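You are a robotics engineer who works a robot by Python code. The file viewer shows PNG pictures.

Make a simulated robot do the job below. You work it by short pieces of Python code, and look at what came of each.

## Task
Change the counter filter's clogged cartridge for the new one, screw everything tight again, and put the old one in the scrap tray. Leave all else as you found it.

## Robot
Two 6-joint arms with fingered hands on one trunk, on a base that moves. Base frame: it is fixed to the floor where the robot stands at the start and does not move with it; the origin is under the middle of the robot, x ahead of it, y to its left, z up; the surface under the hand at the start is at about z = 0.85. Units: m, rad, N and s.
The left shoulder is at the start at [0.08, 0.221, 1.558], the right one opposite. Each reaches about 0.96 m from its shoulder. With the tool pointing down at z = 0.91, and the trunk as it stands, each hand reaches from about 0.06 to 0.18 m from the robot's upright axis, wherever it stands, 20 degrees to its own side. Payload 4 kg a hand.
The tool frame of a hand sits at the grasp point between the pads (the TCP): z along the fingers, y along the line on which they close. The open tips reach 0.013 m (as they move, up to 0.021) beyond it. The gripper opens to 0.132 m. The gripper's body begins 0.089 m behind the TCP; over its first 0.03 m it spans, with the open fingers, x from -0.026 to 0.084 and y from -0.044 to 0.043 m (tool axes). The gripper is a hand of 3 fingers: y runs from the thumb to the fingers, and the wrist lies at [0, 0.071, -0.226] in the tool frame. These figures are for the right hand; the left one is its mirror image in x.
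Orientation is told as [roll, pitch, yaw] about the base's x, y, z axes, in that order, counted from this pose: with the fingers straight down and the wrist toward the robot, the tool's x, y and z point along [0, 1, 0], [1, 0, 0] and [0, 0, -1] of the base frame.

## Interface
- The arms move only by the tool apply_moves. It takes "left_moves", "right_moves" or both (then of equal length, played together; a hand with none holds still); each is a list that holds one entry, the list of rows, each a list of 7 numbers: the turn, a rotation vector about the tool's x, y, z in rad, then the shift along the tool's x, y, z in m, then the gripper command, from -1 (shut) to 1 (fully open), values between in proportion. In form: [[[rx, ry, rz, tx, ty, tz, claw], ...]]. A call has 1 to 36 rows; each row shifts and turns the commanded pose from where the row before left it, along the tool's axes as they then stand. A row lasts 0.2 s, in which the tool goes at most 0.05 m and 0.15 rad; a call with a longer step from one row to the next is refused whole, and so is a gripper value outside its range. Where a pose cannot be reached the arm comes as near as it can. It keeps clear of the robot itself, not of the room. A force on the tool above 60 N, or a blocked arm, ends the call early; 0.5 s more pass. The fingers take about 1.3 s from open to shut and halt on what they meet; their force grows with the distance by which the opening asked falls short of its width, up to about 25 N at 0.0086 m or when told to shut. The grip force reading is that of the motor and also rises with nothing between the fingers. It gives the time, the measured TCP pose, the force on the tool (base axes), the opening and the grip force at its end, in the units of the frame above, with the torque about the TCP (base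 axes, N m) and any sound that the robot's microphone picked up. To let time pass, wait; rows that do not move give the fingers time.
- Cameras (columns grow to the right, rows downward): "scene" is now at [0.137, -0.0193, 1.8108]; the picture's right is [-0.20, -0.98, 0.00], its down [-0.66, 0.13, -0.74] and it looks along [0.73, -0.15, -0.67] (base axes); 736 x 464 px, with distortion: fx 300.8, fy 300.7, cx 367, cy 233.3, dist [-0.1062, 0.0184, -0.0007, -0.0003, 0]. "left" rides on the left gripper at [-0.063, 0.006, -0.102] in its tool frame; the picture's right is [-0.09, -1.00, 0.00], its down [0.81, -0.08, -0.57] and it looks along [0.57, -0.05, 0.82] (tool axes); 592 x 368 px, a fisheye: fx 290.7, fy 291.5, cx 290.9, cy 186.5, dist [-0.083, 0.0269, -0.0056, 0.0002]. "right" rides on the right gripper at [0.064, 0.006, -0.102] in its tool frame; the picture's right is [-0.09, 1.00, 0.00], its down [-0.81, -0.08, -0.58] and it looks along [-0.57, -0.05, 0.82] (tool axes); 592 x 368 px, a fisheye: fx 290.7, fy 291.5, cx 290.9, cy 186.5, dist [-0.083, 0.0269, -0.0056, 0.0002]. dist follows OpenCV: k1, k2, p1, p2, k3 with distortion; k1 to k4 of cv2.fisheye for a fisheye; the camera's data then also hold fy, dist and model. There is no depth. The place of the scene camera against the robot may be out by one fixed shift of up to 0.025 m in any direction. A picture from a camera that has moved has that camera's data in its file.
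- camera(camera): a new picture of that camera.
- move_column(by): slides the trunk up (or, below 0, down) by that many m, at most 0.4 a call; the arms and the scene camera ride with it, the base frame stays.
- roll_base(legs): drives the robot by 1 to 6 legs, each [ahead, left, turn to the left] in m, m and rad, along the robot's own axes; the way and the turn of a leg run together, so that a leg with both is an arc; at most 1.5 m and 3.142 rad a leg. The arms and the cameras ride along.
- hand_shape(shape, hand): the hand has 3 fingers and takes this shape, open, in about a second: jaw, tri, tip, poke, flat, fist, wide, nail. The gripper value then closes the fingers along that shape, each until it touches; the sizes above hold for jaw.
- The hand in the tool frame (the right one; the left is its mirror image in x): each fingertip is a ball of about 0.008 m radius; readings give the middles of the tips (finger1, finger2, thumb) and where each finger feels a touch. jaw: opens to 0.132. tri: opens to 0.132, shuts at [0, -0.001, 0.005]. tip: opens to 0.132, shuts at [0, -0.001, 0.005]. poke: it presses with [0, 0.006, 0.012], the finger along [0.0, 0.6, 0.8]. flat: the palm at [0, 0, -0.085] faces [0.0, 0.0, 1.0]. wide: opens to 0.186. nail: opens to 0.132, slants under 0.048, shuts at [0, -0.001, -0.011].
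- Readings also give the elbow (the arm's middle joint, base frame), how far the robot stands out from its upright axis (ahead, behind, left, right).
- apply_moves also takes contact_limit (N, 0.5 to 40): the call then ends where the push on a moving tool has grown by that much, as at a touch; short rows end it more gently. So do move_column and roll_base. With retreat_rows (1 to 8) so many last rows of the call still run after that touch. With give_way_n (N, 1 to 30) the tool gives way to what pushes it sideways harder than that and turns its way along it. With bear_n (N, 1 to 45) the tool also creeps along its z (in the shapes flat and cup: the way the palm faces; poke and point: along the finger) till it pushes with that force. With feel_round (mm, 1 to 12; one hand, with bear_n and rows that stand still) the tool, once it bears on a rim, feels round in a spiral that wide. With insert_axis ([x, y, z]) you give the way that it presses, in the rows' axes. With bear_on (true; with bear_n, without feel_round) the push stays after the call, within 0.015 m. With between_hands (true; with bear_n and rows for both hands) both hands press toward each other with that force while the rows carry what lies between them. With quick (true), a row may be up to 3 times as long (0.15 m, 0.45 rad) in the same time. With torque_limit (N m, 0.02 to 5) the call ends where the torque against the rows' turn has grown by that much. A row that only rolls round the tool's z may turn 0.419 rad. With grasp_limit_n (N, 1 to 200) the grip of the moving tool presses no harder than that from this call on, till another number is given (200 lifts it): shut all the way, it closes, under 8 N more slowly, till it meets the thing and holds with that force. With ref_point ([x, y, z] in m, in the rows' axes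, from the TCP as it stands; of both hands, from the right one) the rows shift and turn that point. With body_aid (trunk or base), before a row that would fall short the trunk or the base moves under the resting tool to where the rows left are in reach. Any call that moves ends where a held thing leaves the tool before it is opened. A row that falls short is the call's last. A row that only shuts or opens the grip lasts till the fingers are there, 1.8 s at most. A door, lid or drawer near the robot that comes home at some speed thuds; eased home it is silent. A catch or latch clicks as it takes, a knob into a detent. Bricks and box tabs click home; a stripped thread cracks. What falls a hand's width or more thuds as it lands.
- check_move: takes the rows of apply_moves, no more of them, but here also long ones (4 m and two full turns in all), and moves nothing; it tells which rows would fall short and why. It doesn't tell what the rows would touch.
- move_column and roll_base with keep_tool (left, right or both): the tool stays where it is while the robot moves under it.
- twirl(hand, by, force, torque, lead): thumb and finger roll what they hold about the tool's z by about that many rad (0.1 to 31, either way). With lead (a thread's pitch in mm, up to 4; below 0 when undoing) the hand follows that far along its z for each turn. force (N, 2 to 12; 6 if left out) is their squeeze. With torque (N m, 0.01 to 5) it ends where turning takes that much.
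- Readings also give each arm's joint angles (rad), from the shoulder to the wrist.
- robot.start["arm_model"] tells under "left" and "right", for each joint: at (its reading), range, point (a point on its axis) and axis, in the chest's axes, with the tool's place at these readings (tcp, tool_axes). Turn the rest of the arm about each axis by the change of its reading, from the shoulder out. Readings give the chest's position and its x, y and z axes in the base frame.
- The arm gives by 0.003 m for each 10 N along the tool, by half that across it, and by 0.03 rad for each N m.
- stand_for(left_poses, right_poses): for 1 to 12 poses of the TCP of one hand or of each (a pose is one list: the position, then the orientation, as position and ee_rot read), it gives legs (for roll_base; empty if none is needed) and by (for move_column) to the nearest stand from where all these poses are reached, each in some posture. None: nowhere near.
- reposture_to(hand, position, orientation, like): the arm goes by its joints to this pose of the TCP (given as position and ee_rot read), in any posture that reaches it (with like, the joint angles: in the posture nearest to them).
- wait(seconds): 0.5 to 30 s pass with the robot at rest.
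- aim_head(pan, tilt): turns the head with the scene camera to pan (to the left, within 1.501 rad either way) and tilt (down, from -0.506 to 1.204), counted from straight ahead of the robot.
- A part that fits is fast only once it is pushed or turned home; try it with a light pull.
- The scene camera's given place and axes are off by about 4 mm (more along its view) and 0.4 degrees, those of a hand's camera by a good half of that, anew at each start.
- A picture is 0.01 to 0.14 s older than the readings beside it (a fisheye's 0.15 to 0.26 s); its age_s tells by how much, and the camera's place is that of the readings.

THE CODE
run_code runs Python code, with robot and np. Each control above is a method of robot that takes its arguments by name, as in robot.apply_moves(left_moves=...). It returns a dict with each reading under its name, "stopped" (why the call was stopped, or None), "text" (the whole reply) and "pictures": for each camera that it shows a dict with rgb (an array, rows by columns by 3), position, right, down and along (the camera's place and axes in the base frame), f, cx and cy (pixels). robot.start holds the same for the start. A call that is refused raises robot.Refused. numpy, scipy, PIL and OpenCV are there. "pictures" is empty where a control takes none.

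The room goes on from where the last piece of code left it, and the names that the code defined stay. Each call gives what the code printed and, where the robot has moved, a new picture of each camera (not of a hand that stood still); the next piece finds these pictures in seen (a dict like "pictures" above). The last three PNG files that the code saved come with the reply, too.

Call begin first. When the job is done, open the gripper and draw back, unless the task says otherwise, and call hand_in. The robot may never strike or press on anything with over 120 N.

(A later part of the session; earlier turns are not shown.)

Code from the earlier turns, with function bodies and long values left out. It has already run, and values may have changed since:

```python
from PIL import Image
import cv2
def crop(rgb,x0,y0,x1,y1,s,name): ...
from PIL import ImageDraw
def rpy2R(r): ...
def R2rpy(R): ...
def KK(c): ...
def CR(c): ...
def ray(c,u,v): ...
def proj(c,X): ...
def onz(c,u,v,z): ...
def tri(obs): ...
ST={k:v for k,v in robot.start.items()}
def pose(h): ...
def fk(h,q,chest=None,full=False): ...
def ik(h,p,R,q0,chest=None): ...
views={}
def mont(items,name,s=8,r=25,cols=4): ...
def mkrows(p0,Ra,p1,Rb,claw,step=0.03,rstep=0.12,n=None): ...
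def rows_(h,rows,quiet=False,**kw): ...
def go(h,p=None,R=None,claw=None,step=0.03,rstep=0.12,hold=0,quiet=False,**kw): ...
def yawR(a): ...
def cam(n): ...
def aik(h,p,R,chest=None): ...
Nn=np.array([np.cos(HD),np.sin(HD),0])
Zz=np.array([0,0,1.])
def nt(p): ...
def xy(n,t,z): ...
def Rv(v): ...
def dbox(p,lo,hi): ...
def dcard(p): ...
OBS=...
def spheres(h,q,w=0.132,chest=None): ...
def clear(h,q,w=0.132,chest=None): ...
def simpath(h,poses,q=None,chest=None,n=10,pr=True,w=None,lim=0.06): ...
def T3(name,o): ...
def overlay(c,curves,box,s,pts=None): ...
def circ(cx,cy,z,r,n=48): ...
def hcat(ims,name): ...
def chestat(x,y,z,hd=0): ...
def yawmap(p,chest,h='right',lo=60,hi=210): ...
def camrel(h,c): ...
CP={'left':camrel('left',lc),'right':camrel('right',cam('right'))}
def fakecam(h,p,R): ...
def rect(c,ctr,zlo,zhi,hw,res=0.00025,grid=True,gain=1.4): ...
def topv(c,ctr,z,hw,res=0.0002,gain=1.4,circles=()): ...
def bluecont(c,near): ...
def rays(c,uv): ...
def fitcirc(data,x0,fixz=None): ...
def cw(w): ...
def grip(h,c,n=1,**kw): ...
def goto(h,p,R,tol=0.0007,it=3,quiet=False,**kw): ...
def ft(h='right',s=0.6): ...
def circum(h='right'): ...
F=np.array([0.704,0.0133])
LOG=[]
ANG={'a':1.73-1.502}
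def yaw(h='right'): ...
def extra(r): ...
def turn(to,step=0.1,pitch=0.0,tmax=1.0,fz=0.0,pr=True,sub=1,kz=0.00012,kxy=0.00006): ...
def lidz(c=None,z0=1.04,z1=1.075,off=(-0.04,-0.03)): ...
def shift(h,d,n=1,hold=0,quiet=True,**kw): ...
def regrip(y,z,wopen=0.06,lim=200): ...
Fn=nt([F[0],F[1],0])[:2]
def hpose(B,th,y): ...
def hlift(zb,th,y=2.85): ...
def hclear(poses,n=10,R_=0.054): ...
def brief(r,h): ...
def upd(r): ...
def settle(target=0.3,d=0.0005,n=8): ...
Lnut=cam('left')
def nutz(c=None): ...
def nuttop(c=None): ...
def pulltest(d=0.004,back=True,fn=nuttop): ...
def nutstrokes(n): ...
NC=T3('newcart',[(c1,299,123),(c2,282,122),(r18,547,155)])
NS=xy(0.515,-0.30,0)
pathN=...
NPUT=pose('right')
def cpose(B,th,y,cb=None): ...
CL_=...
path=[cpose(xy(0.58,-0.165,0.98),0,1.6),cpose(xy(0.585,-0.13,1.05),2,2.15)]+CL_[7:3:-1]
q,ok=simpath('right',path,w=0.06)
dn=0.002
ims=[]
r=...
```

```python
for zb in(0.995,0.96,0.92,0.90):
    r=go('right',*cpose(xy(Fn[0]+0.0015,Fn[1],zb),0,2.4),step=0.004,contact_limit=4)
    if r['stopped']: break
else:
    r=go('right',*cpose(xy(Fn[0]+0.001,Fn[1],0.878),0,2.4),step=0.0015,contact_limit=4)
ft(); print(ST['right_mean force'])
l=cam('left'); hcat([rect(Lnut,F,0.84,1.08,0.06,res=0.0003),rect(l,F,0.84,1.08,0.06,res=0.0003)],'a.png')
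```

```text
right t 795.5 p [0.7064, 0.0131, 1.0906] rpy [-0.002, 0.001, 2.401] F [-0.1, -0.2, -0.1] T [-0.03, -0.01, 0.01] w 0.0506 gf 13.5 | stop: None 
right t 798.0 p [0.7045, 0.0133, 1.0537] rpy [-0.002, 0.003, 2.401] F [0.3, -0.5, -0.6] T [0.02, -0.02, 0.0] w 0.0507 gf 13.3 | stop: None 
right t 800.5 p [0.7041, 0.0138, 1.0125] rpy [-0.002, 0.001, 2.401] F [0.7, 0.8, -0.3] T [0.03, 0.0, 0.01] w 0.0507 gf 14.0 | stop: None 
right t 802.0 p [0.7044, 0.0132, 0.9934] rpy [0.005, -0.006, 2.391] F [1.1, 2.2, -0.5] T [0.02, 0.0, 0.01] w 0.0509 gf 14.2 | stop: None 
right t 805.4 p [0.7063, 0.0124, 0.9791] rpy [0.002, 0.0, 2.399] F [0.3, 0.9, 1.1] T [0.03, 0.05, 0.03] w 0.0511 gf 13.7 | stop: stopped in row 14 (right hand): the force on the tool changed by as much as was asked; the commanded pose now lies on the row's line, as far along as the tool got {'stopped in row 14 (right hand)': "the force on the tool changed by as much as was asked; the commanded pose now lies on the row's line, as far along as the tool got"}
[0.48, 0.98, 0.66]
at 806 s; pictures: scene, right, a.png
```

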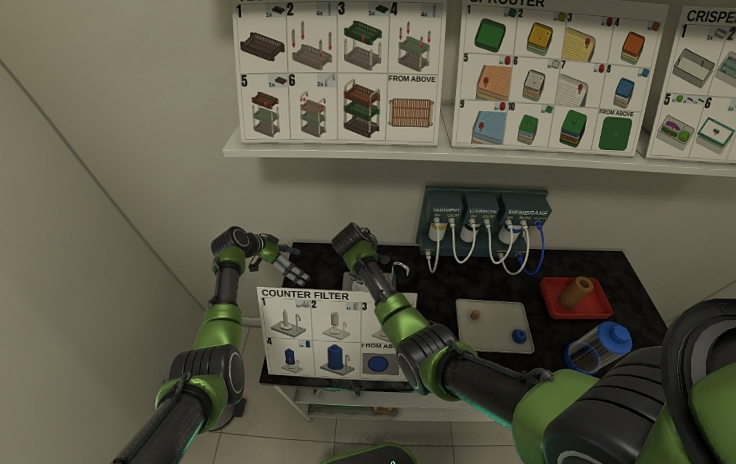

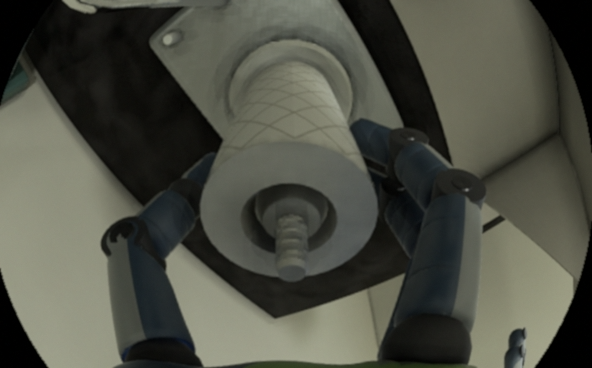

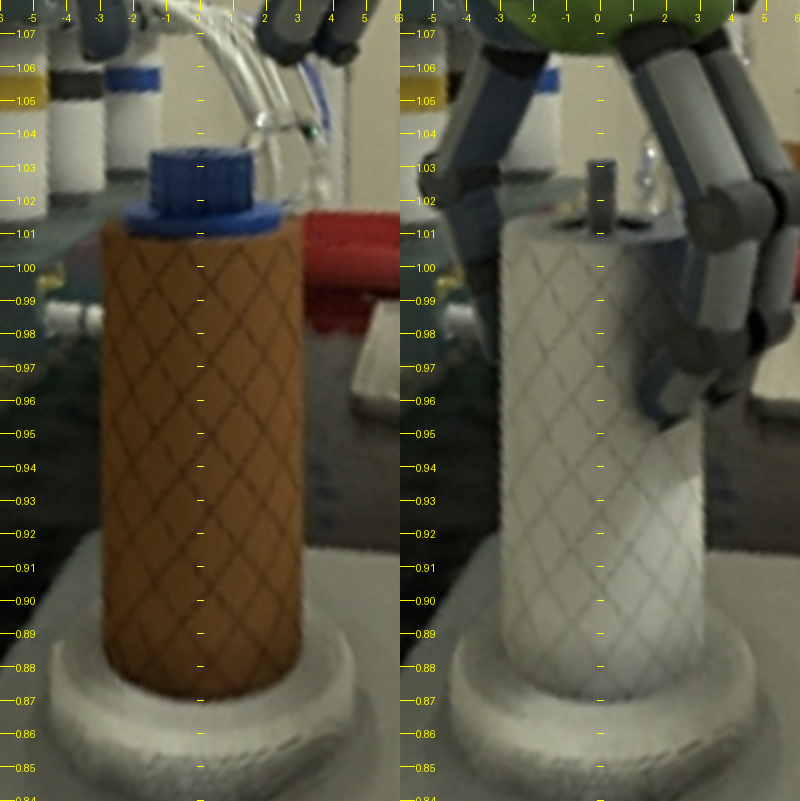

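```python
settle(4.0,d=0.0007,n=6)
shift('right',[0,0,0.001])
grip('right',cw(0.066),1,quiet=True); grip('right',cw(0.08),1,quiet=True)
go('right',np.r_[F,1.045],yawR(2.4),step=0.012)
grip('right',cw(0.05),1,quiet=True)
SV=[]
for y in(2.4,3.0):
    goto('right',np.r_[F,1.036],yawR(y),tol=0.001); ft(); SV.append((cam('right'),pose('right')))
hcat([topv(c,F,1.033,0.02,res=0.00008,circles=[0.004],gain=1.1) for c,p in SV]+[topv(views['nut0'],F,1.036,0.02,res=0.00008,circles=[0.004],gain=1.5)],'a.png')
```

```text
settled [0.7064, 0.0124, 0.9789] [-0.11, 1.14, 4.11]
right t 814.4 p [0.7011, 0.0118, 1.0432] rpy [-0.005, -0.003, 2.398] F [0.4, 0.0, -0.4] T [-0.04, 0.02, -0.01] w 0.0803 gf 0.0 | stop: None 
right t 818.1 p [0.7045, 0.0129, 1.036] rpy [0.005, -0.002, 2.4] F [-0.5, 0.1, -0.2] T [-0.02, -0.03, 0.03] w 0.0503 gf 0.1 | stop: None 
right t 822.8 p [0.7055, 0.0158, 1.0365] rpy [0.0, -0.008, 2.994] F [0.1, 0.0, 0.2] T [-0.01, 0.01, -0.01] w 0.0503 gf 0.2 | stop: None
at 823 s; pictures: scene, right, a.png
```

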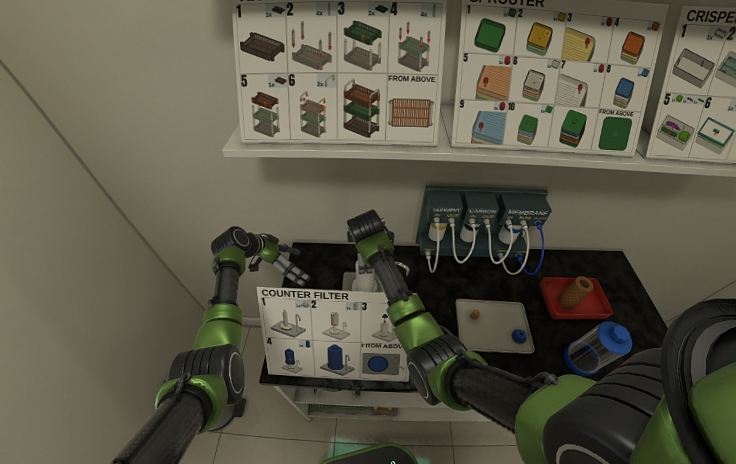

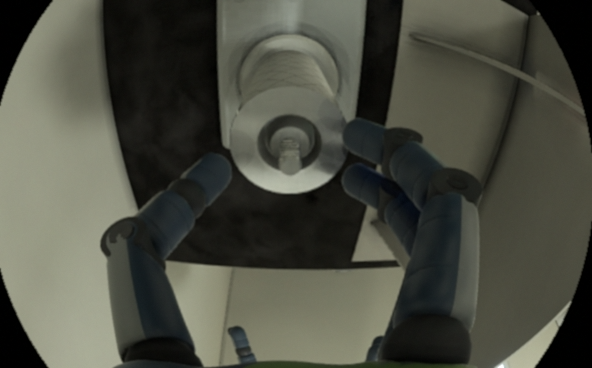

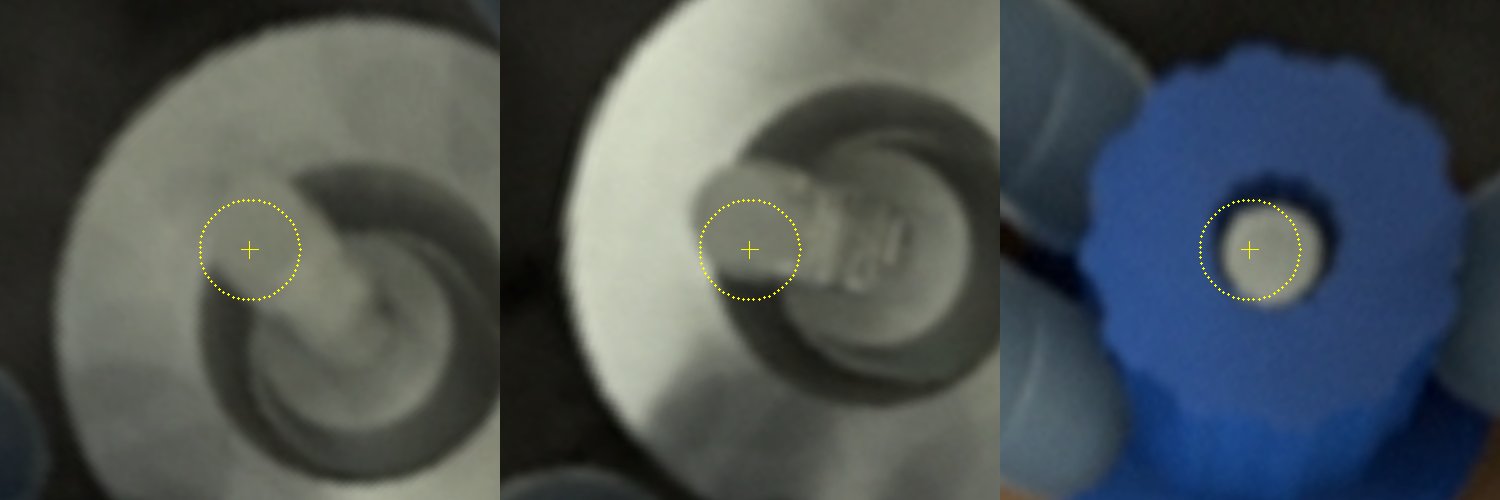

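```python
go('right',xy(*Fn,1.07),yawR(3.0),quiet=True)
for p,R in pathN[:5]:
    r=go('right',p,R,quiet=True)
    if r['stopped']: break
goto('right',np.r_[NPUT[0][:2],0.90],yawR(1.7),tol=0.0012,step=0.02); ft(); c=cam('right')
hcat([topv(x,NPUT[0],0.878,0.03,res=0.00012,circles=[0.005,0.0155],gain=1.3) for x in(views['r_nutput'],c)],'a.png')
```

```text
right t 836.7 p [0.4072, -0.4365, 0.9006] rpy [0.001, 0.004, 1.703] F [0.5, 0.2, 0.4] T [0.0, -0.01, 0.0] w 0.0503 gf 0.0 | stop: None
at 837 s; pictures: scene, right, a.png
```

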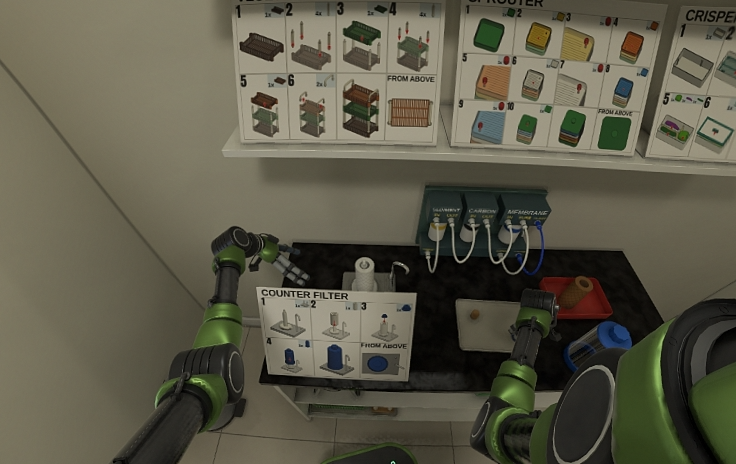

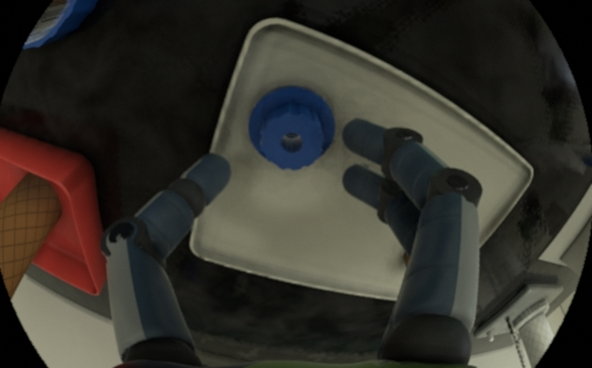

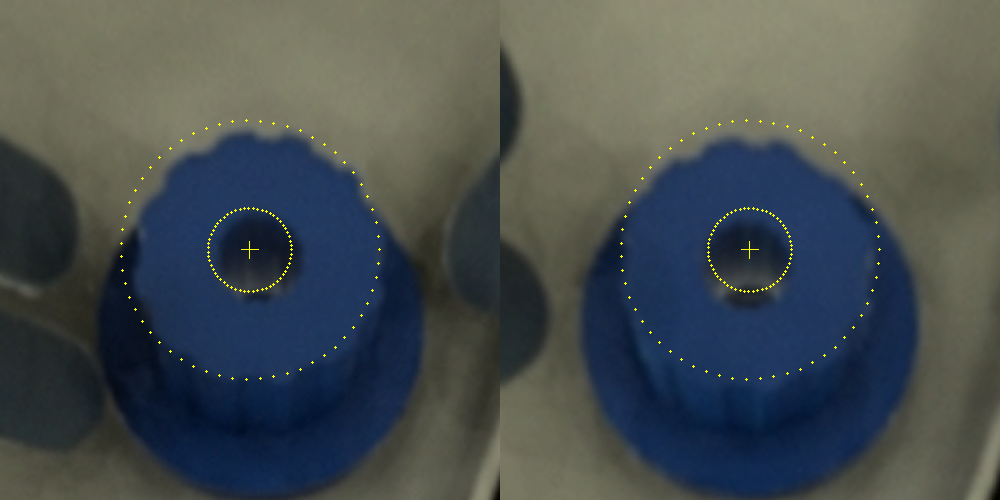

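```python
goto('right',np.r_[NPUT[0][0]-0.002,NPUT[0][1]+0.001,0.8765],yawR(1.7),tol=0.001,step=0.006,contact_limit=4)
grip('right',cw(0.036),1,quiet=True)
r=grip('right',-1,3,grasp_limit_n=14); ft(); print(circum(),ST['right_mean force'],ST['right_touch'])
go('right',pose('right')[0]+[0,0,0.02],step=0.006); ft(); c=cam('right'); views['r_nutheld2']=c
def tooltop(c,P_,zt,hw=0.025,res=0.0001,gain=1.4,circles=()):
    p,R=P_; a=np.arange(-hw,hw,res); U,V=np.meshgrid(a,a)
    X=p+np.c_[-V.ravel(),U.ravel(),np.full(U.size,zt)]@R.T; uv=proj(c,X).astype(np.float32)
    im=cv2.remap(c['rgb'],uv[:,0].reshape(U.shape),uv[:,1].reshape(U.shape),cv2.INTER_CUBIC)
    im=Image.fromarray(np.clip(im*gain,0,255).astype(np.uint8)); dr=ImageDraw.Draw(im); m=hw/res
    dr.line([m-8,m,m+8,m],fill=(255,255,0));dr.line([m,m-8,m,m+8],fill=(255,255,0))
    for r in circles:
        for t in np.linspace(0,2*np.pi,40): x,y=m+r/res*np.cos(t),m+r/res*np.sin(t); dr.ellipse([x-1,y-1,x+1,y+1],fill=(255,255,0))
    return im
def campose(c,h='right'):
    R=CR(c).T@CP[h][1]; return c['position']-R@CP[h][0],R
hcat([tooltop(x,campose(x),-0.001,circles=[0.005,0.0155]) for x in(views['nut0'],views['r_nutheld'],c)],'a.png')
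```

```text
right t 840.6 p [0.4044, -0.4343, 0.8756] rpy [-0.002, -0.001, 1.696] F [-0.1, 1.8, 2.1] T [-0.03, 0.01, -0.01] w 0.05 gf 0.1 | stop: None 
right t 843.5 p [0.405, -0.4346, 0.8742] rpy [-0.002, -0.003, 1.696] F [-0.4, -0.3, 0.4] T [0.0, 0.03, -0.01] w 0.0268 gf 9.7 | stop: None 
(array([0.0007, 0.0009]), np.float64(0.014067813832323025), array([ 0.4042, -0.4337,  0.8744])) [0.06, 0.24, 0.86] [[0.0099, 0.0156, 0.0084], [-0.0079, 0.014, 0.0042], [0.0038, -0.0192, 0.0103]]
right t 845.7 p [0.4053, -0.4341, 0.8952] rpy [-0.002, -0.003, 1.696] F [0.1, -0.2, 0.3] T [-0.02, 0.02, -0.02] w 0.0264 gf 9.8 | stop: None
at 846 s; pictures: scene, right, a.png
```

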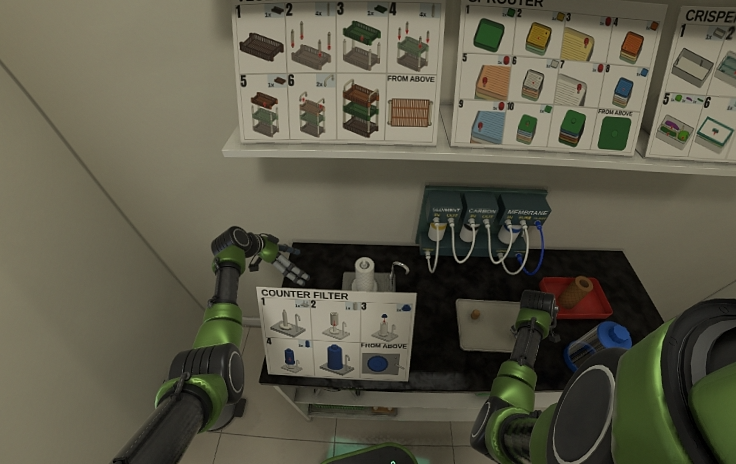

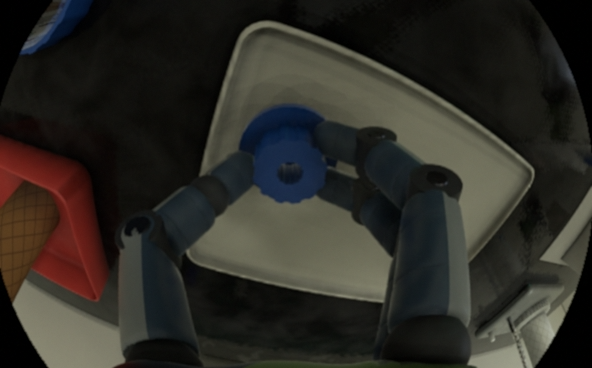

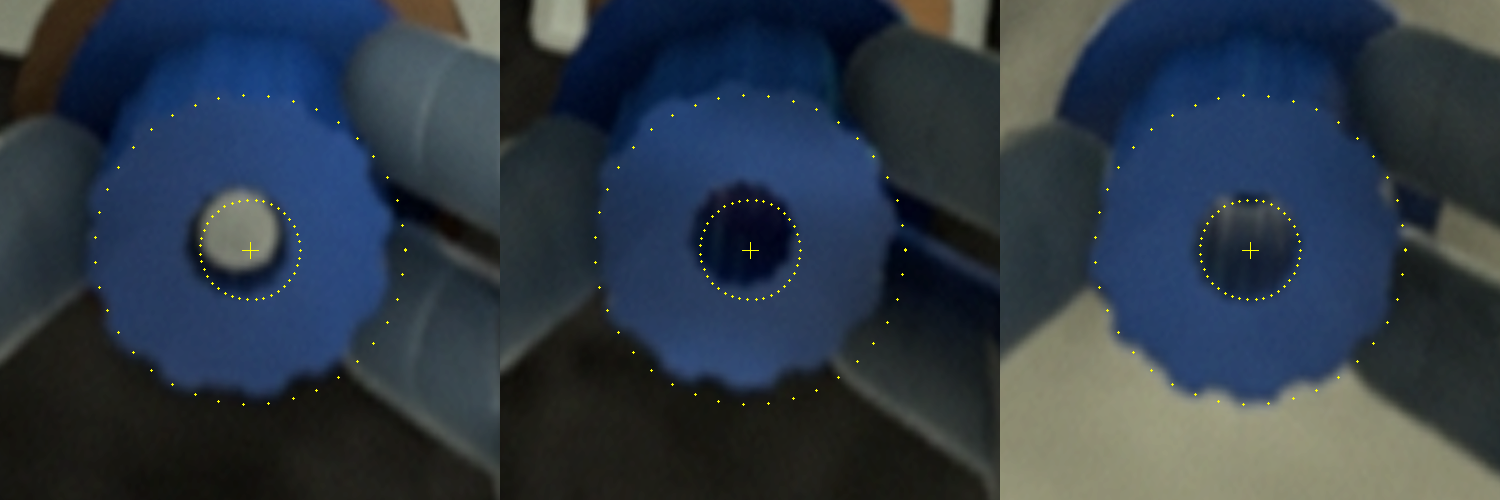

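```python
go('right',NS+[0,0,1.02],yawR(1.7),step=0.02,quiet=True)
for p,R in pathN[3::-1]:
    r=go('right',p,R,step=0.02,rstep=0.08,quiet=True)
    if r['stopped']: break
goto('right',np.array([0.7055,0.0143,1.07]),yawR(3.0),tol=0.001)
goto('right',np.array([0.7055,0.0143,1.057]),yawR(3.0),tol=0.001,step=0.004,contact_limit=3); ft()
l=cam('left'); rect(l,F,1.005,1.075,0.035,res=0.0001).save('a.png'); print(circum())
```

```text
right t 859.8 p [0.7054, 0.0151, 1.0719] rpy [0.005, 0.0, 2.999] F [0.1, -0.8, -0.3] T [0.0, 0.0, 0.0] w 0.0267 gf 10.0 | stop: None 
right t 863.5 p [0.7067, 0.0145, 1.058] rpy [-0.001, 0.002, 3.0] F [0.5, -0.4, 0.4] T [0.01, 0.0, 0.02] w 0.0257 gf 9.7 | stop: None 
(array([0.0018, 0.001 ]), np.float64(0.013440136109472894), array([0.7042, 0.0124, 1.0556]))
at 864 s; pictures: scene, right, a.png
```

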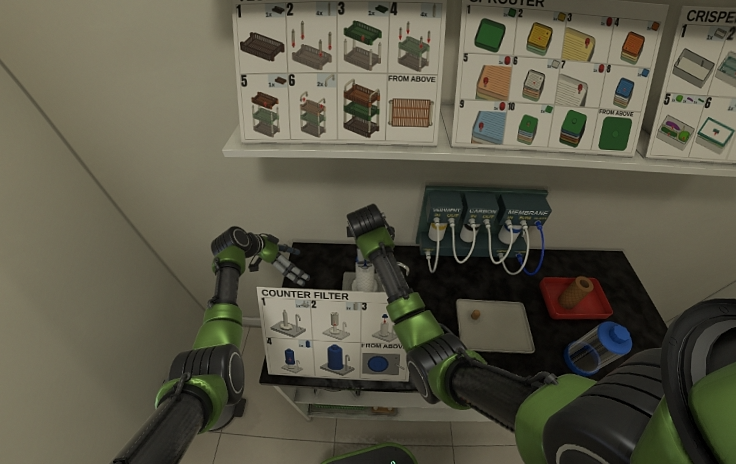

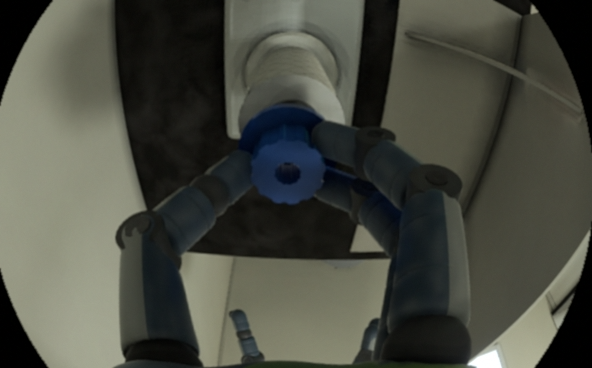

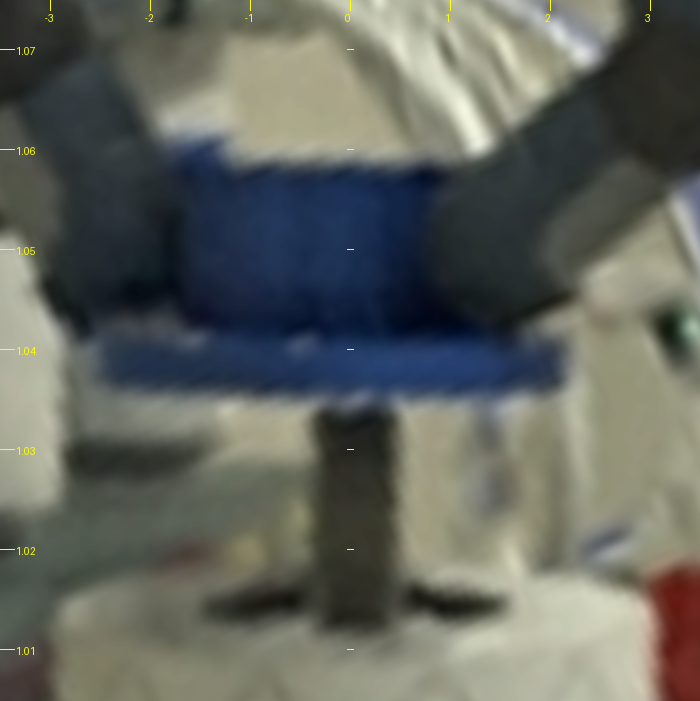

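```python
shift('right',-Nn*0.0022+Zz*0.001,hold=1); ft(); print(ST['right_position'],ST['right_mean force'])
l=cam('left'); c=cam('right')
rect(l,F,1.005,1.075,0.035,res=0.0001).save('a.png')
hcat([topv(x,F,1.013,0.045,res=0.00015,circles=[0.03],gain=1.3) for x in(SV[1][0],c)],'b.png')
hcat([topv(x,F,0.87,0.09,res=0.0003,circles=[0.045],gain=1.3) for x in(SV[1][0],c)],'c.png')
```

```text
[0.7047, 0.0144, 1.057] [0.11, 0.0, -0.14]
at 865 s; pictures: scene, a.png, b.png, c.png
```

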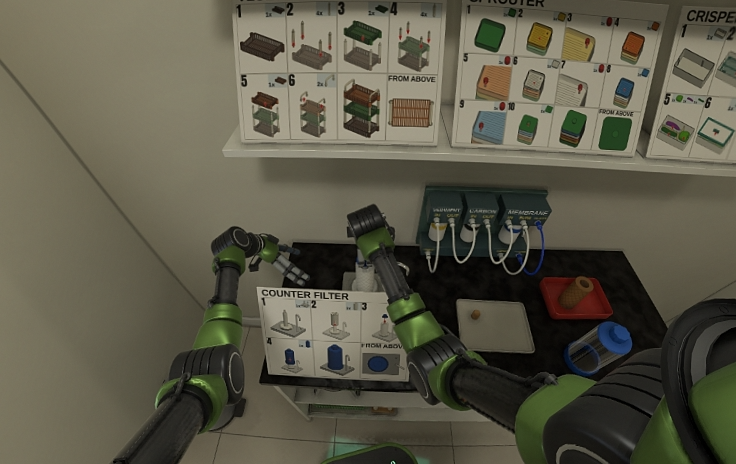

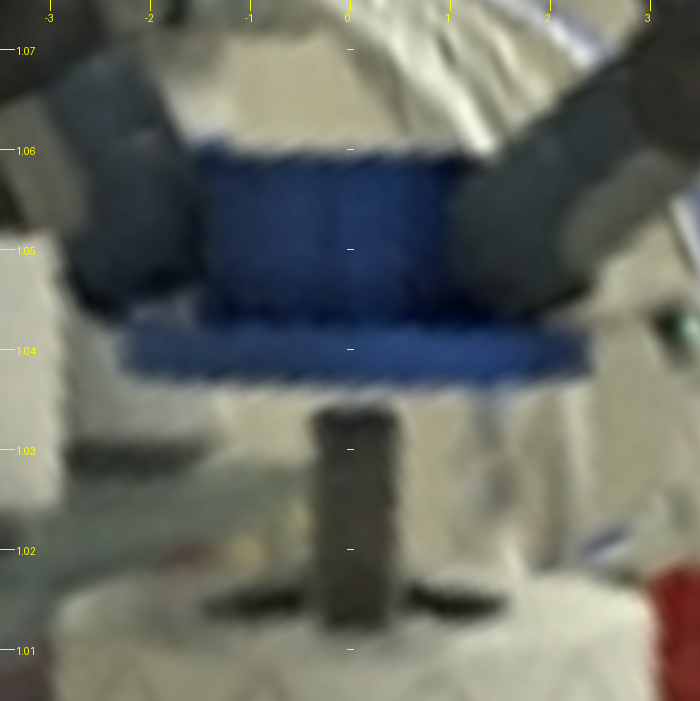

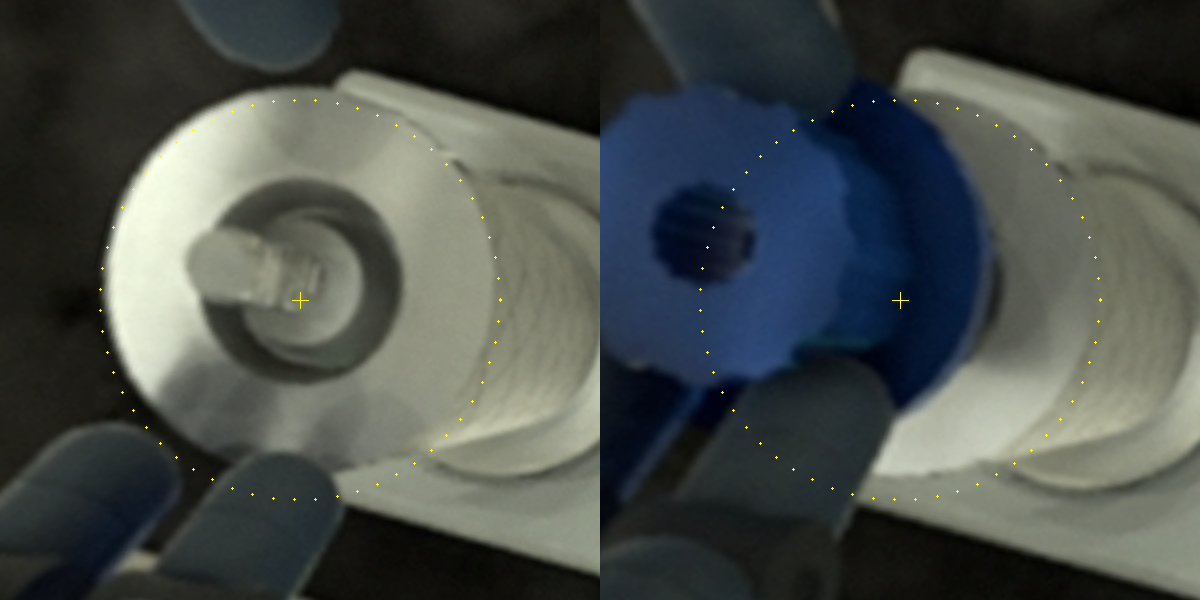

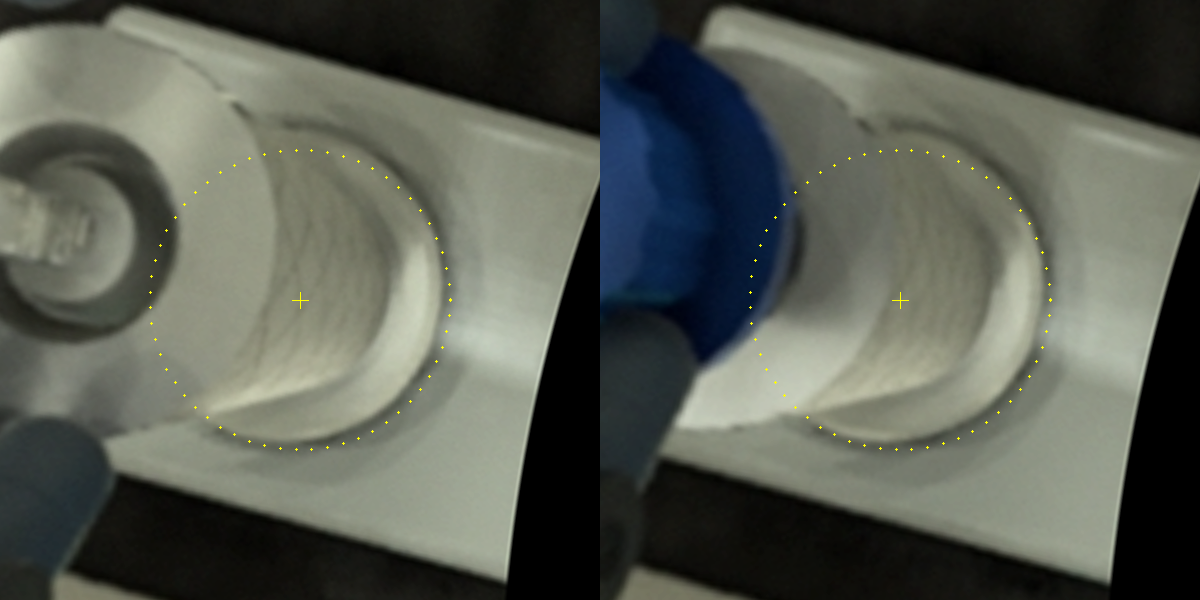

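```python
r=shift('right',[0,0,-0.008],n=8,quiet=False,contact_limit=3)
if not r['stopped']: r=shift('right',[0,0,-0.012],n=12,quiet=False,contact_limit=3)
ft(); print(ST['right_position'],ST['right_mean force'],nuttop())
l=cam('left'); rect(l,F,1.005,1.075,0.035,res=0.0001).save('a.png')
```

```text
right t 867.8 p [0.7029, 0.0141, 1.0524] rpy [0.001, 0.002, 3.0] F [-0.4, -1.8, 0.3] T [-0.06, -0.01, -0.01] w 0.0257 gf 13.9 | stop: stopped in row 8 (right hand): the force on the tool changed by as much as was asked; the commanded pose now lies on the row's line, as far along as the tool got {'stopped in row 8 (right hand)': "the force on the tool changed by as much as was asked; the commanded pose now lies on the row's line, as far along as the tool got"}
[0.7025, 0.0144, 1.0528] [0.54, -1.21, 0.08] 1.0544
at 868 s; pictures: scene, right, a.png
```

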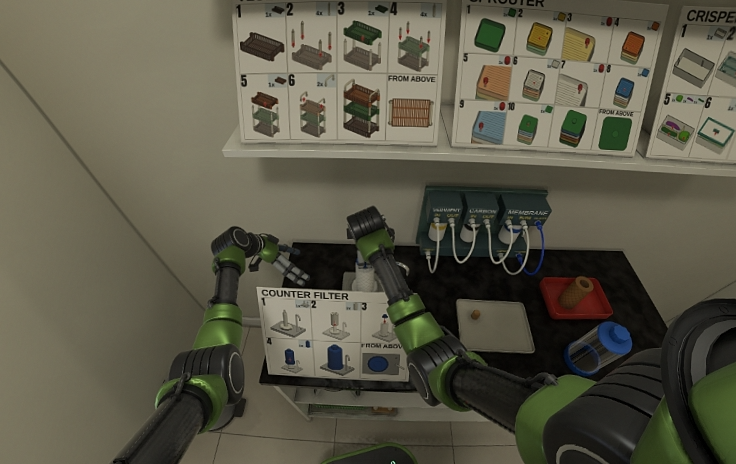

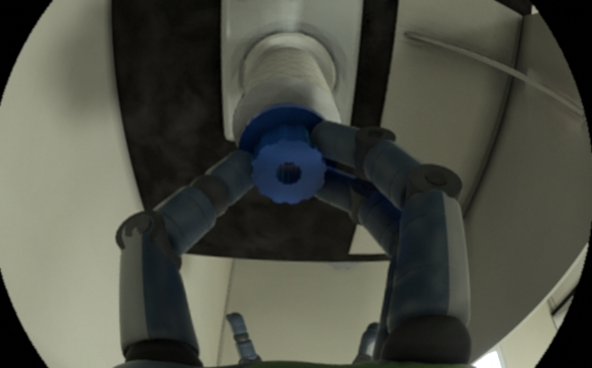

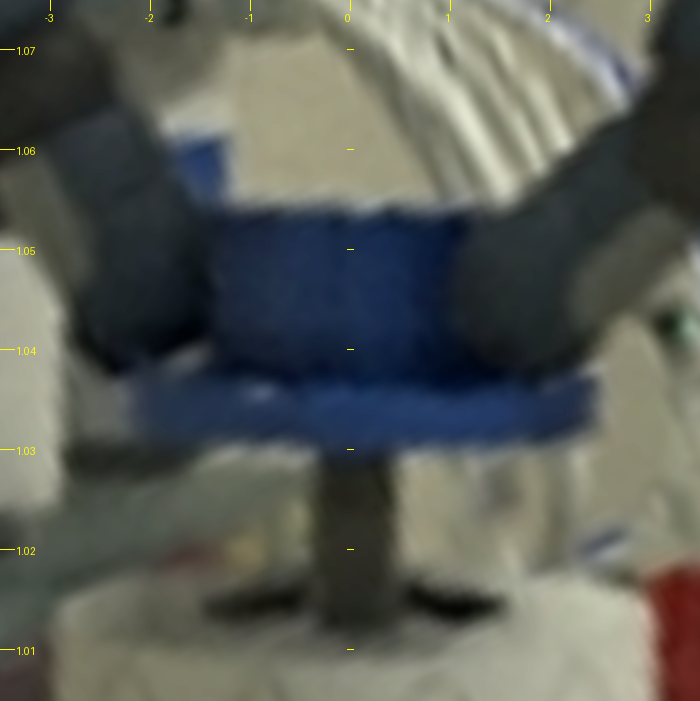

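```python
def descend(zmin,fstop=3.0,d=0.001,n=30,k=0.0003,fn=None):
    for i in range(n):
        f=np.array(ft(s=0.5)['right_mean force'])
        print(ST['right_position'],f,ST['right_wrist_torque'],fn() if fn else '',extra(ST))
        if f[2]>fstop or ST['right_position'][2]<zmin or np.linalg.norm(f)>10: break
        lat=np.clip(k*f[:2]*(abs(f[:2])>0.5),-0.0008,0.0008)
        shift('right',[lat[0],lat[1],-d])
shift('right',[0.0005,-0.0007,0])
descend(1.036,fn=nuttop)
l=cam('left'); rect(l,F,1.005,1.075,0.035,res=0.0001).save('a.png')
```

```text
[0.7033, 0.0129, 1.0511] [ 0.46 -0.14 -0.11] [0.01, 0.0, 0.0] 1.0536 {}
[0.7035, 0.0133, 1.0511] [-0.18  0.11 -0.08] [0.04, -0.02, -0.02] 1.0536 {}
[0.7062, 0.0144, 1.0499] [ 0.23 -0.12 -0.32] [-0.02, -0.02, -0.03] 1.0525 {}
[0.7039, 0.0136, 1.0497] [-0.07 -0.01  0.07] [0.03, 0.01, -0.04] 1.0518 {}
[0.7054, 0.0143, 1.0479] [-0.84 -0.72  0.16] [-0.03, 0.01, 0.0] 1.051 {}
[0.7048, 0.0138, 1.0468] [-0.24 -0.36  0.08] [-0.02, 0.0, 0.01] 1.0494 {}
[0.7046, 0.013, 1.0459] [ 0.32  0.31 -0.67] [0.02, -0.02, 0.0] 1.0484 {}
[0.7049, 0.0134, 1.046] [-0.01 -0.32 -0.56] [0.01, 0.04, 0.0] 1.0486 {}
[0.7049, 0.0129, 1.044] [ 0.02  0.35 -0.05] [-0.02, 0.0, 0.0] 1.0463 {}
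[0.7045, 0.0131, 1.0442] [-0.38 -0.18  0.09] [0.01, 0.01, -0.03] 1.0456 {}
[0.7042, 0.0134, 1.0418] [ 0.21  0.03 -0.47] [0.06, 0.0, -0.01] 1.0442 {}
[0.7042, 0.0134, 1.0418] [-0.02 -0.15 -0.25] [0.01, 0.01, -0.03] 1.0443 {}
[0.7042, 0.014, 1.0395] [0.44 1.94 0.01] [-0.01, 0.04, -0.03] 1.041 {}
[0.7042, 0.0141, 1.0394] [0.33 1.98 2.13] [-0.04, 0.11, 0.02] 1.0409 {}
[0.7043, 0.0141, 1.0393] [-0.78  0.55  3.68] [-0.07, 0.14, 0.0] 1.0408 {}
at 884 s; pictures: scene, right, a.png
```

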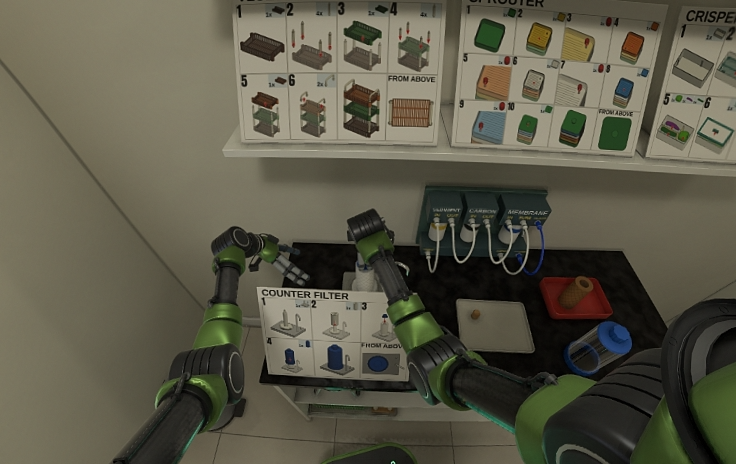

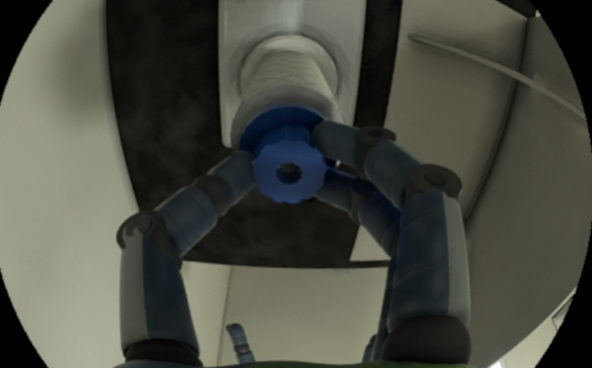

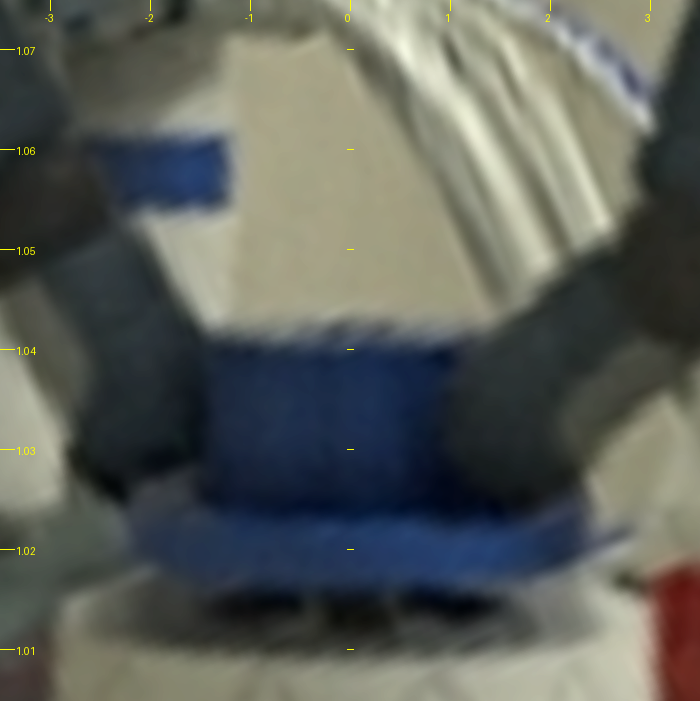

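```python
NLOG=list(LOG); LOG.clear(); ANG['a']=0
ok=turn(1.5,step=0.15,sub=1,pitch=0.0015,fz=2.5,tmax=0.25)
print(nuttop())
```

```text
ang -0.15 yaw 2.85 Tz 0.04 [0.7044, 0.014, 1.0392] [-1.2, -0.8, 4.1] 0.025 {}
ang -0.30 yaw 2.71 Tz 0.02 [0.7041, 0.0138, 1.0392] [1.4, -1.9, 3.7] 0.0253 {}
ang -0.45 yaw 2.55 Tz 0.05 [0.7041, 0.0137, 1.0392] [1.4, -0.7, 3.2] 0.0254 {}
ang -0.59 yaw 2.41 Tz 0.03 [0.704, 0.0137, 1.0391] [0.9, -2.6, 3.5] 0.0254 {}
ang -0.75 yaw 2.25 Tz 0.04 [0.7038, 0.0136, 1.0391] [1.2, -2.5, 4.0] 0.0255 {}
ang -0.90 yaw 2.10 Tz 0.06 [0.7039, 0.0135, 1.039] [0.8, -1.3, 3.5] 0.0255 {}
ang -1.05 yaw 1.95 Tz 0.02 [0.7037, 0.0128, 1.0389] [1.1, -2.7, 4.5] 0.0256 {}
ang -1.20 yaw 1.80 Tz 0.03 [0.7036, 0.0127, 1.0388] [1.0, -2.8, 1.8] 0.0256 {}
ang -1.34 yaw 1.66 Tz 0.08 [0.7035, 0.0126, 1.0388] [0.0, -3.2, 2.2] 0.0256 {}
ang -1.50 yaw 1.50 Tz 0.04 [0.7035, 0.0124, 1.0387] [-0.5, -1.9, 3.1] 0.0256 {}
1.0509
at 891 s; pictures: scene, right
```

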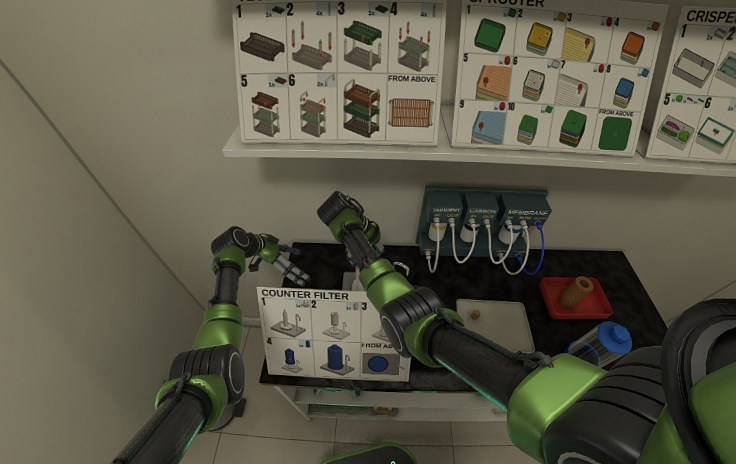

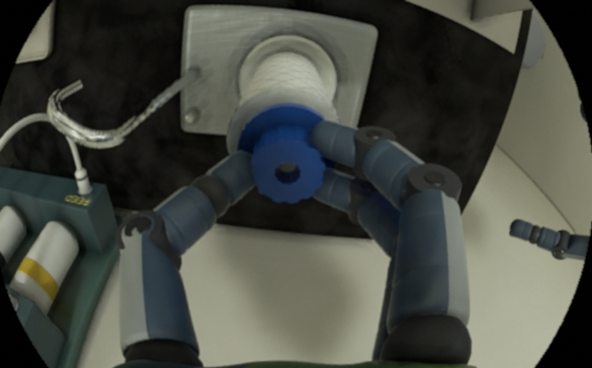

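```python
def tightstrokes(n,test=()):
    for k in range(n):
        regrip(3.0,1.0412+0.0015*ANG['a']/6.283,wopen=0.046,lim=14)
        n0=nuttop()
        pt=pulltest(0.003) if k in test else ''
        ok=turn(1.5,step=0.25,sub=2,pitch=0.0015,fz=1.5,pr=False,tmax=0.16)
        print('ang %.2f'%ANG['a'],'Tz',[round(a[1],2) for a in LOG[-6:]],'top before',n0,pt,ST['right_position'])
        if not ok: break
tightstrokes(6,test=(1,))
```

```text
regrip [0.7039, 0.0131, 1.0405] 0.0251 ctr [0.7026 0.0142] F [0.2, -0.3, -0.2] {}
ang -3.00 Tz [0.02, 0.03, 0.02, 0.03, 0.04, 0.05] top before 1.0426  [0.7028, 0.0133, 1.0388]
  regrip [0.7041, 0.0141, 1.0386] 0.0277 ctr [0.7037 0.0144] F [-1.3, 1.0, 0.5] {}
ang -4.50 Tz [0.03, 0.02, 0.04, 0.0, 0.05, 0.06] top before 1.042 (0.24, -7.49, 0.0024, 1.0422) [0.7035, 0.0124, 1.0397]
  regrip [0.7036, 0.012, 1.0407] 0.0242 ctr [0.703  0.0128] F [1.5, -1.6, 0.5] {}
ang -5.99 Tz [0.07, 0.05, 0.04, 0.03, 0.07, 0.01] top before 1.0419  [0.7024, 0.013, 1.0404]
  regrip [0.7048, 0.0112, 1.0404] 0.024 ctr [0.7036 0.0131] F [-1.4, -0.6, -0.4] {}
ang -7.49 Tz [0.04, 0.04, 0.04, 0.05, 0.05, 0.04] top before 1.0394  [0.7021, 0.0114, 1.0396]
  regrip [0.7043, 0.0127, 1.039] 0.023 ctr [0.703  0.0129] F [1.1, 0.4, 0.2] {}
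ang -8.99 Tz [0.02, 0.03, 0.01, 0.08, 0.04, 0.03] top before 1.0407  [0.7042, 0.0118, 1.0379]
  regrip [0.7037, 0.0138, 1.0393] 0.0239 ctr [0.7027 0.0145] F [-1.0, 0.2, -0.2] {}
ang -10.49 Tz [0.0, 0.05, 0.05, 0.04, 0.03, 0.02] top before 1.0402  [0.7024, 0.0119, 1.0378]
at 972 s; pictures: scene
```

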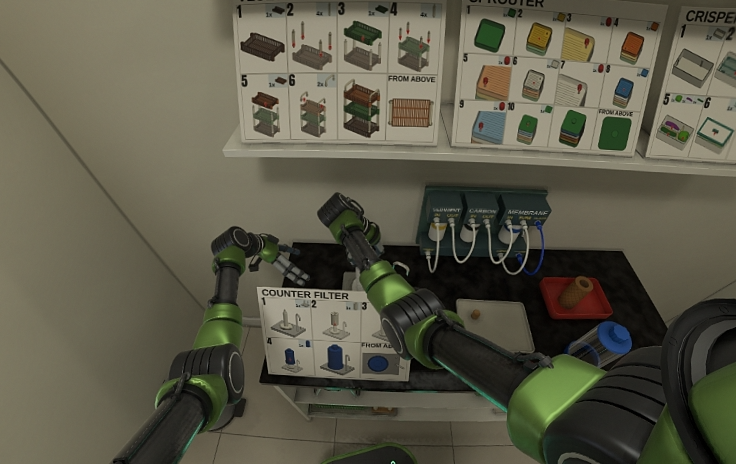

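```python
tightstrokes(8)
```

```text
regrip [0.7043, 0.0129, 1.0389] 0.0237 ctr [0.7023 0.0123] F [1.4, -0.2, 0.1] {}
ang -11.99 Tz [0.03, 0.05, 0.03, 0.06, 0.04, 0.05] top before 1.0389  [0.7033, 0.0119, 1.0398]
  regrip [0.7066, 0.0136, 1.0394] 0.0227 ctr [0.7045 0.0121] F [1.3, -0.5, -0.2] {}
ang -13.49 Tz [0.05, 0.04, 0.04, 0.03, 0.07, 0.06] top before 1.0385  [0.7038, 0.0135, 1.038]
  regrip [0.7043, 0.0128, 1.038] 0.0247 ctr [0.7025 0.0132] F [0.2, 0.8, -0.1] {}
ang -14.99 Tz [0.09, 0.04, 0.03, 0.08, 0.07, 0.02] top before 1.0391  [0.7031, 0.011, 1.0377]
  regrip [0.7051, 0.0138, 1.0367] 0.0238 ctr [0.7035 0.0143] F [2.7, 0.6, 0.4] {}
ang -16.48 Tz [0.04, 0.08, 0.01, 0.03, 0.04, 0.04] top before 1.0388  [0.7028, 0.0119, 1.037]
  regrip [0.7047, 0.0142, 1.0376] 0.0238 ctr [0.7042 0.0139] F [1.9, -0.3, -1.0] {}
ang -17.98 Tz [0.02, 0.04, 0.04, 0.01, 0.06, 0.04] top before 1.0385  [0.7047, 0.0124, 1.0351]
  regrip [0.7055, 0.0124, 1.035] 0.0257 ctr [0.7045 0.0121] F [1.9, 0.2, 0.3] {}
ang -19.47 Tz [0.03, 0.04, 0.06, 0.08, 0.01, 0.06] top before 1.0383  [0.7024, 0.0123, 1.036]
  regrip [0.7058, 0.0141, 1.036] 0.0262 ctr [0.7048 0.0141] F [-0.1, 0.0, 1.0] {}
ang -20.97 Tz [0.02, 0.06, 0.04, 0.01, 0.02, 0.05] top before 1.038  [0.7043, 0.0115, 1.0361]
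  regrip [0.7043, 0.0132, 1.0368] 0.021 ctr [0.703  0.0137] F [1.1, -0.3, 1.2] {}
ang -22.47 Tz [0.02, 0.06, 0.06, 0.05, 0.09, -0.02] top before 1.0375  [0.7023, 0.0124, 1.0354]
at 1078 s; pictures: scene
```

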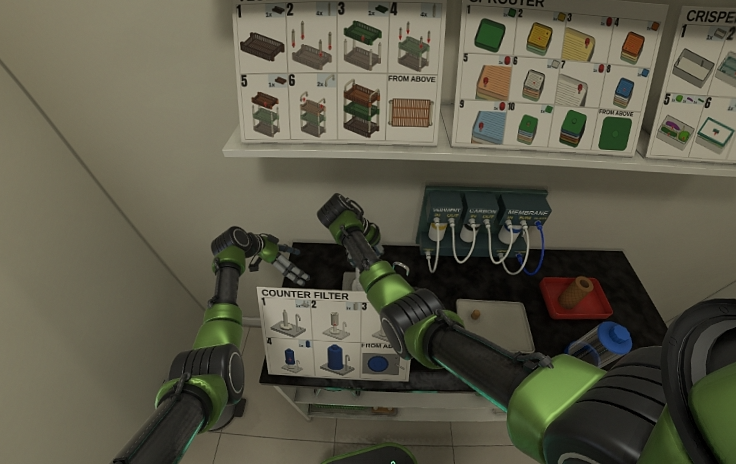

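```python
def tzavg(n=3): return float(np.mean([ST['right_wrist_torque'][2]]+[ft(s=0.5)['right_wrist_torque'][2] for i in range(n)]))
def fine(to,step,tmax,pitch,n=2,fz=1.0):
    while yaw()>to+0.02:
        ok=turn(max(to,yaw()-step),step=step+0.02,pitch=pitch,fz=fz,pr=False,tmax=tmax+0.1); t=tzavg(n)
        print('ang %.2f yaw %.2f Tz %.3f'%(ANG['a'],yaw(),t),ST['right_force'],ST['right_width'],extra(ST))
        if t>tmax or not ok: return False
    return True
for k in range(3):
    regrip(3.0,1.0412+0.0015*ANG['a']/6.283,wopen=0.046,lim=14); print(nuttop()); ims=[nutz(Lnut),nutz()]
    if not fine(1.5,0.12,0.11,0.0015): break
hcat(ims,'a.png')
```

```text
regrip [0.7034, 0.0137, 1.0341] 0.0255 ctr [0.7007 0.014 ] F [0.3, -0.1, 0.2] {}
1.0371
ang -22.59 yaw 2.88 Tz 0.017 [-3.7, 2.4, -0.5] 0.0263 {}
ang -22.70 yaw 2.76 Tz 0.013 [-1.2, 1.2, 0.3] 0.0263 {}
ang -22.82 yaw 2.64 Tz 0.017 [0.0, 1.2, 0.1] 0.0263 {}
ang -22.94 yaw 2.52 Tz 0.023 [-2.5, 1.3, 0.0] 0.0263 {}
ang -23.06 yaw 2.40 Tz 0.033 [-2.4, -0.3, 1.0] 0.0263 {}
ang -23.18 yaw 2.29 Tz 0.017 [-0.7, -0.5, -0.9] 0.0263 {}
ang -23.30 yaw 2.16 Tz 0.027 [-2.5, -0.6, -0.1] 0.0263 {}
ang -23.42 yaw 2.04 Tz 0.027 [0.6, -3.3, -0.8] 0.0263 {}
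ang -23.54 yaw 1.92 Tz 0.053 [-0.4, 0.9, 0.0] 0.0263 {}
ang -23.66 yaw 1.80 Tz 0.033 [-1.4, 1.1, -0.4] 0.0263 {}
ang -23.78 yaw 1.68 Tz 0.013 [-2.4, 2.1, -0.2] 0.0263 {}
ang -23.89 yaw 1.56 Tz 0.027 [-5.0, 2.4, -0.3] 0.0263 {}
ang -23.96 yaw 1.49 Tz 0.023 [-4.5, 2.1, 0.9] 0.0263 {}
  regrip [0.7044, 0.0125, 1.0347] 0.0238 ctr [0.7027 0.014 ] F [2.0, -0.5, 0.3] {}
1.0369
ang -24.08 yaw 2.88 Tz 0.050 [0.9, -1.1, -2.2] 0.0239 {}
ang -24.21 yaw 2.76 Tz 0.030 [-0.5, -1.3, -1.0] 0.0239 {}
ang -24.32 yaw 2.64 Tz 0.060 [-1.9, -0.9, -0.4] 0.0239 {}
ang -24.45 yaw 2.52 Tz 0.023 [-0.2, -3.5, -0.5] 0.0239 {}
ang -24.56 yaw 2.40 Tz 0.030 [-1.6, -2.4, 0.0] 0.0239 {}
ang -24.68 yaw 2.28 Tz 0.047 [-2.7, -2.3, -0.3] 0.0234 {}
ang -24.80 yaw 2.16 Tz 0.030 [-4.8, -0.3, 0.6] 0.0231 {}
ang -24.92 yaw 2.04 Tz 0.027 [-3.0, -0.8, -0.5] 0.0231 {}
ang -25.04 yaw 1.92 Tz 0.053 [-2.7, -1.6, 0.3] 0.0231 {}
ang -25.16 yaw 1.80 Tz 0.033 [-2.2, 0.3, -0.3] 0.0231 {}
ang -25.27 yaw 1.68 Tz 0.027 [-1.9, 0.7, 0.0] 0.0231 {}
ang -25.39 yaw 1.56 Tz 0.060 [-2.5, -0.9, 0.5] 0.0231 {}
ang -25.44 yaw 1.50 Tz 0.073 [-5.9, -0.8, 1.5] 0.0231 {}
  regrip [0.705, 0.0147, 1.0343] 0.0223 ctr [0.7027 0.0141] F [0.8, -0.3, 0.1] {}
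1.0366
ang -25.57 yaw 2.88 Tz 0.063 [-0.2, -1.0, -0.1] 0.023 {}
ang -25.68 yaw 2.76 Tz 0.117 [2.6, -2.1, -0.8] 0.023 {}
at 1150 s; pictures: scene, right, a.png
```

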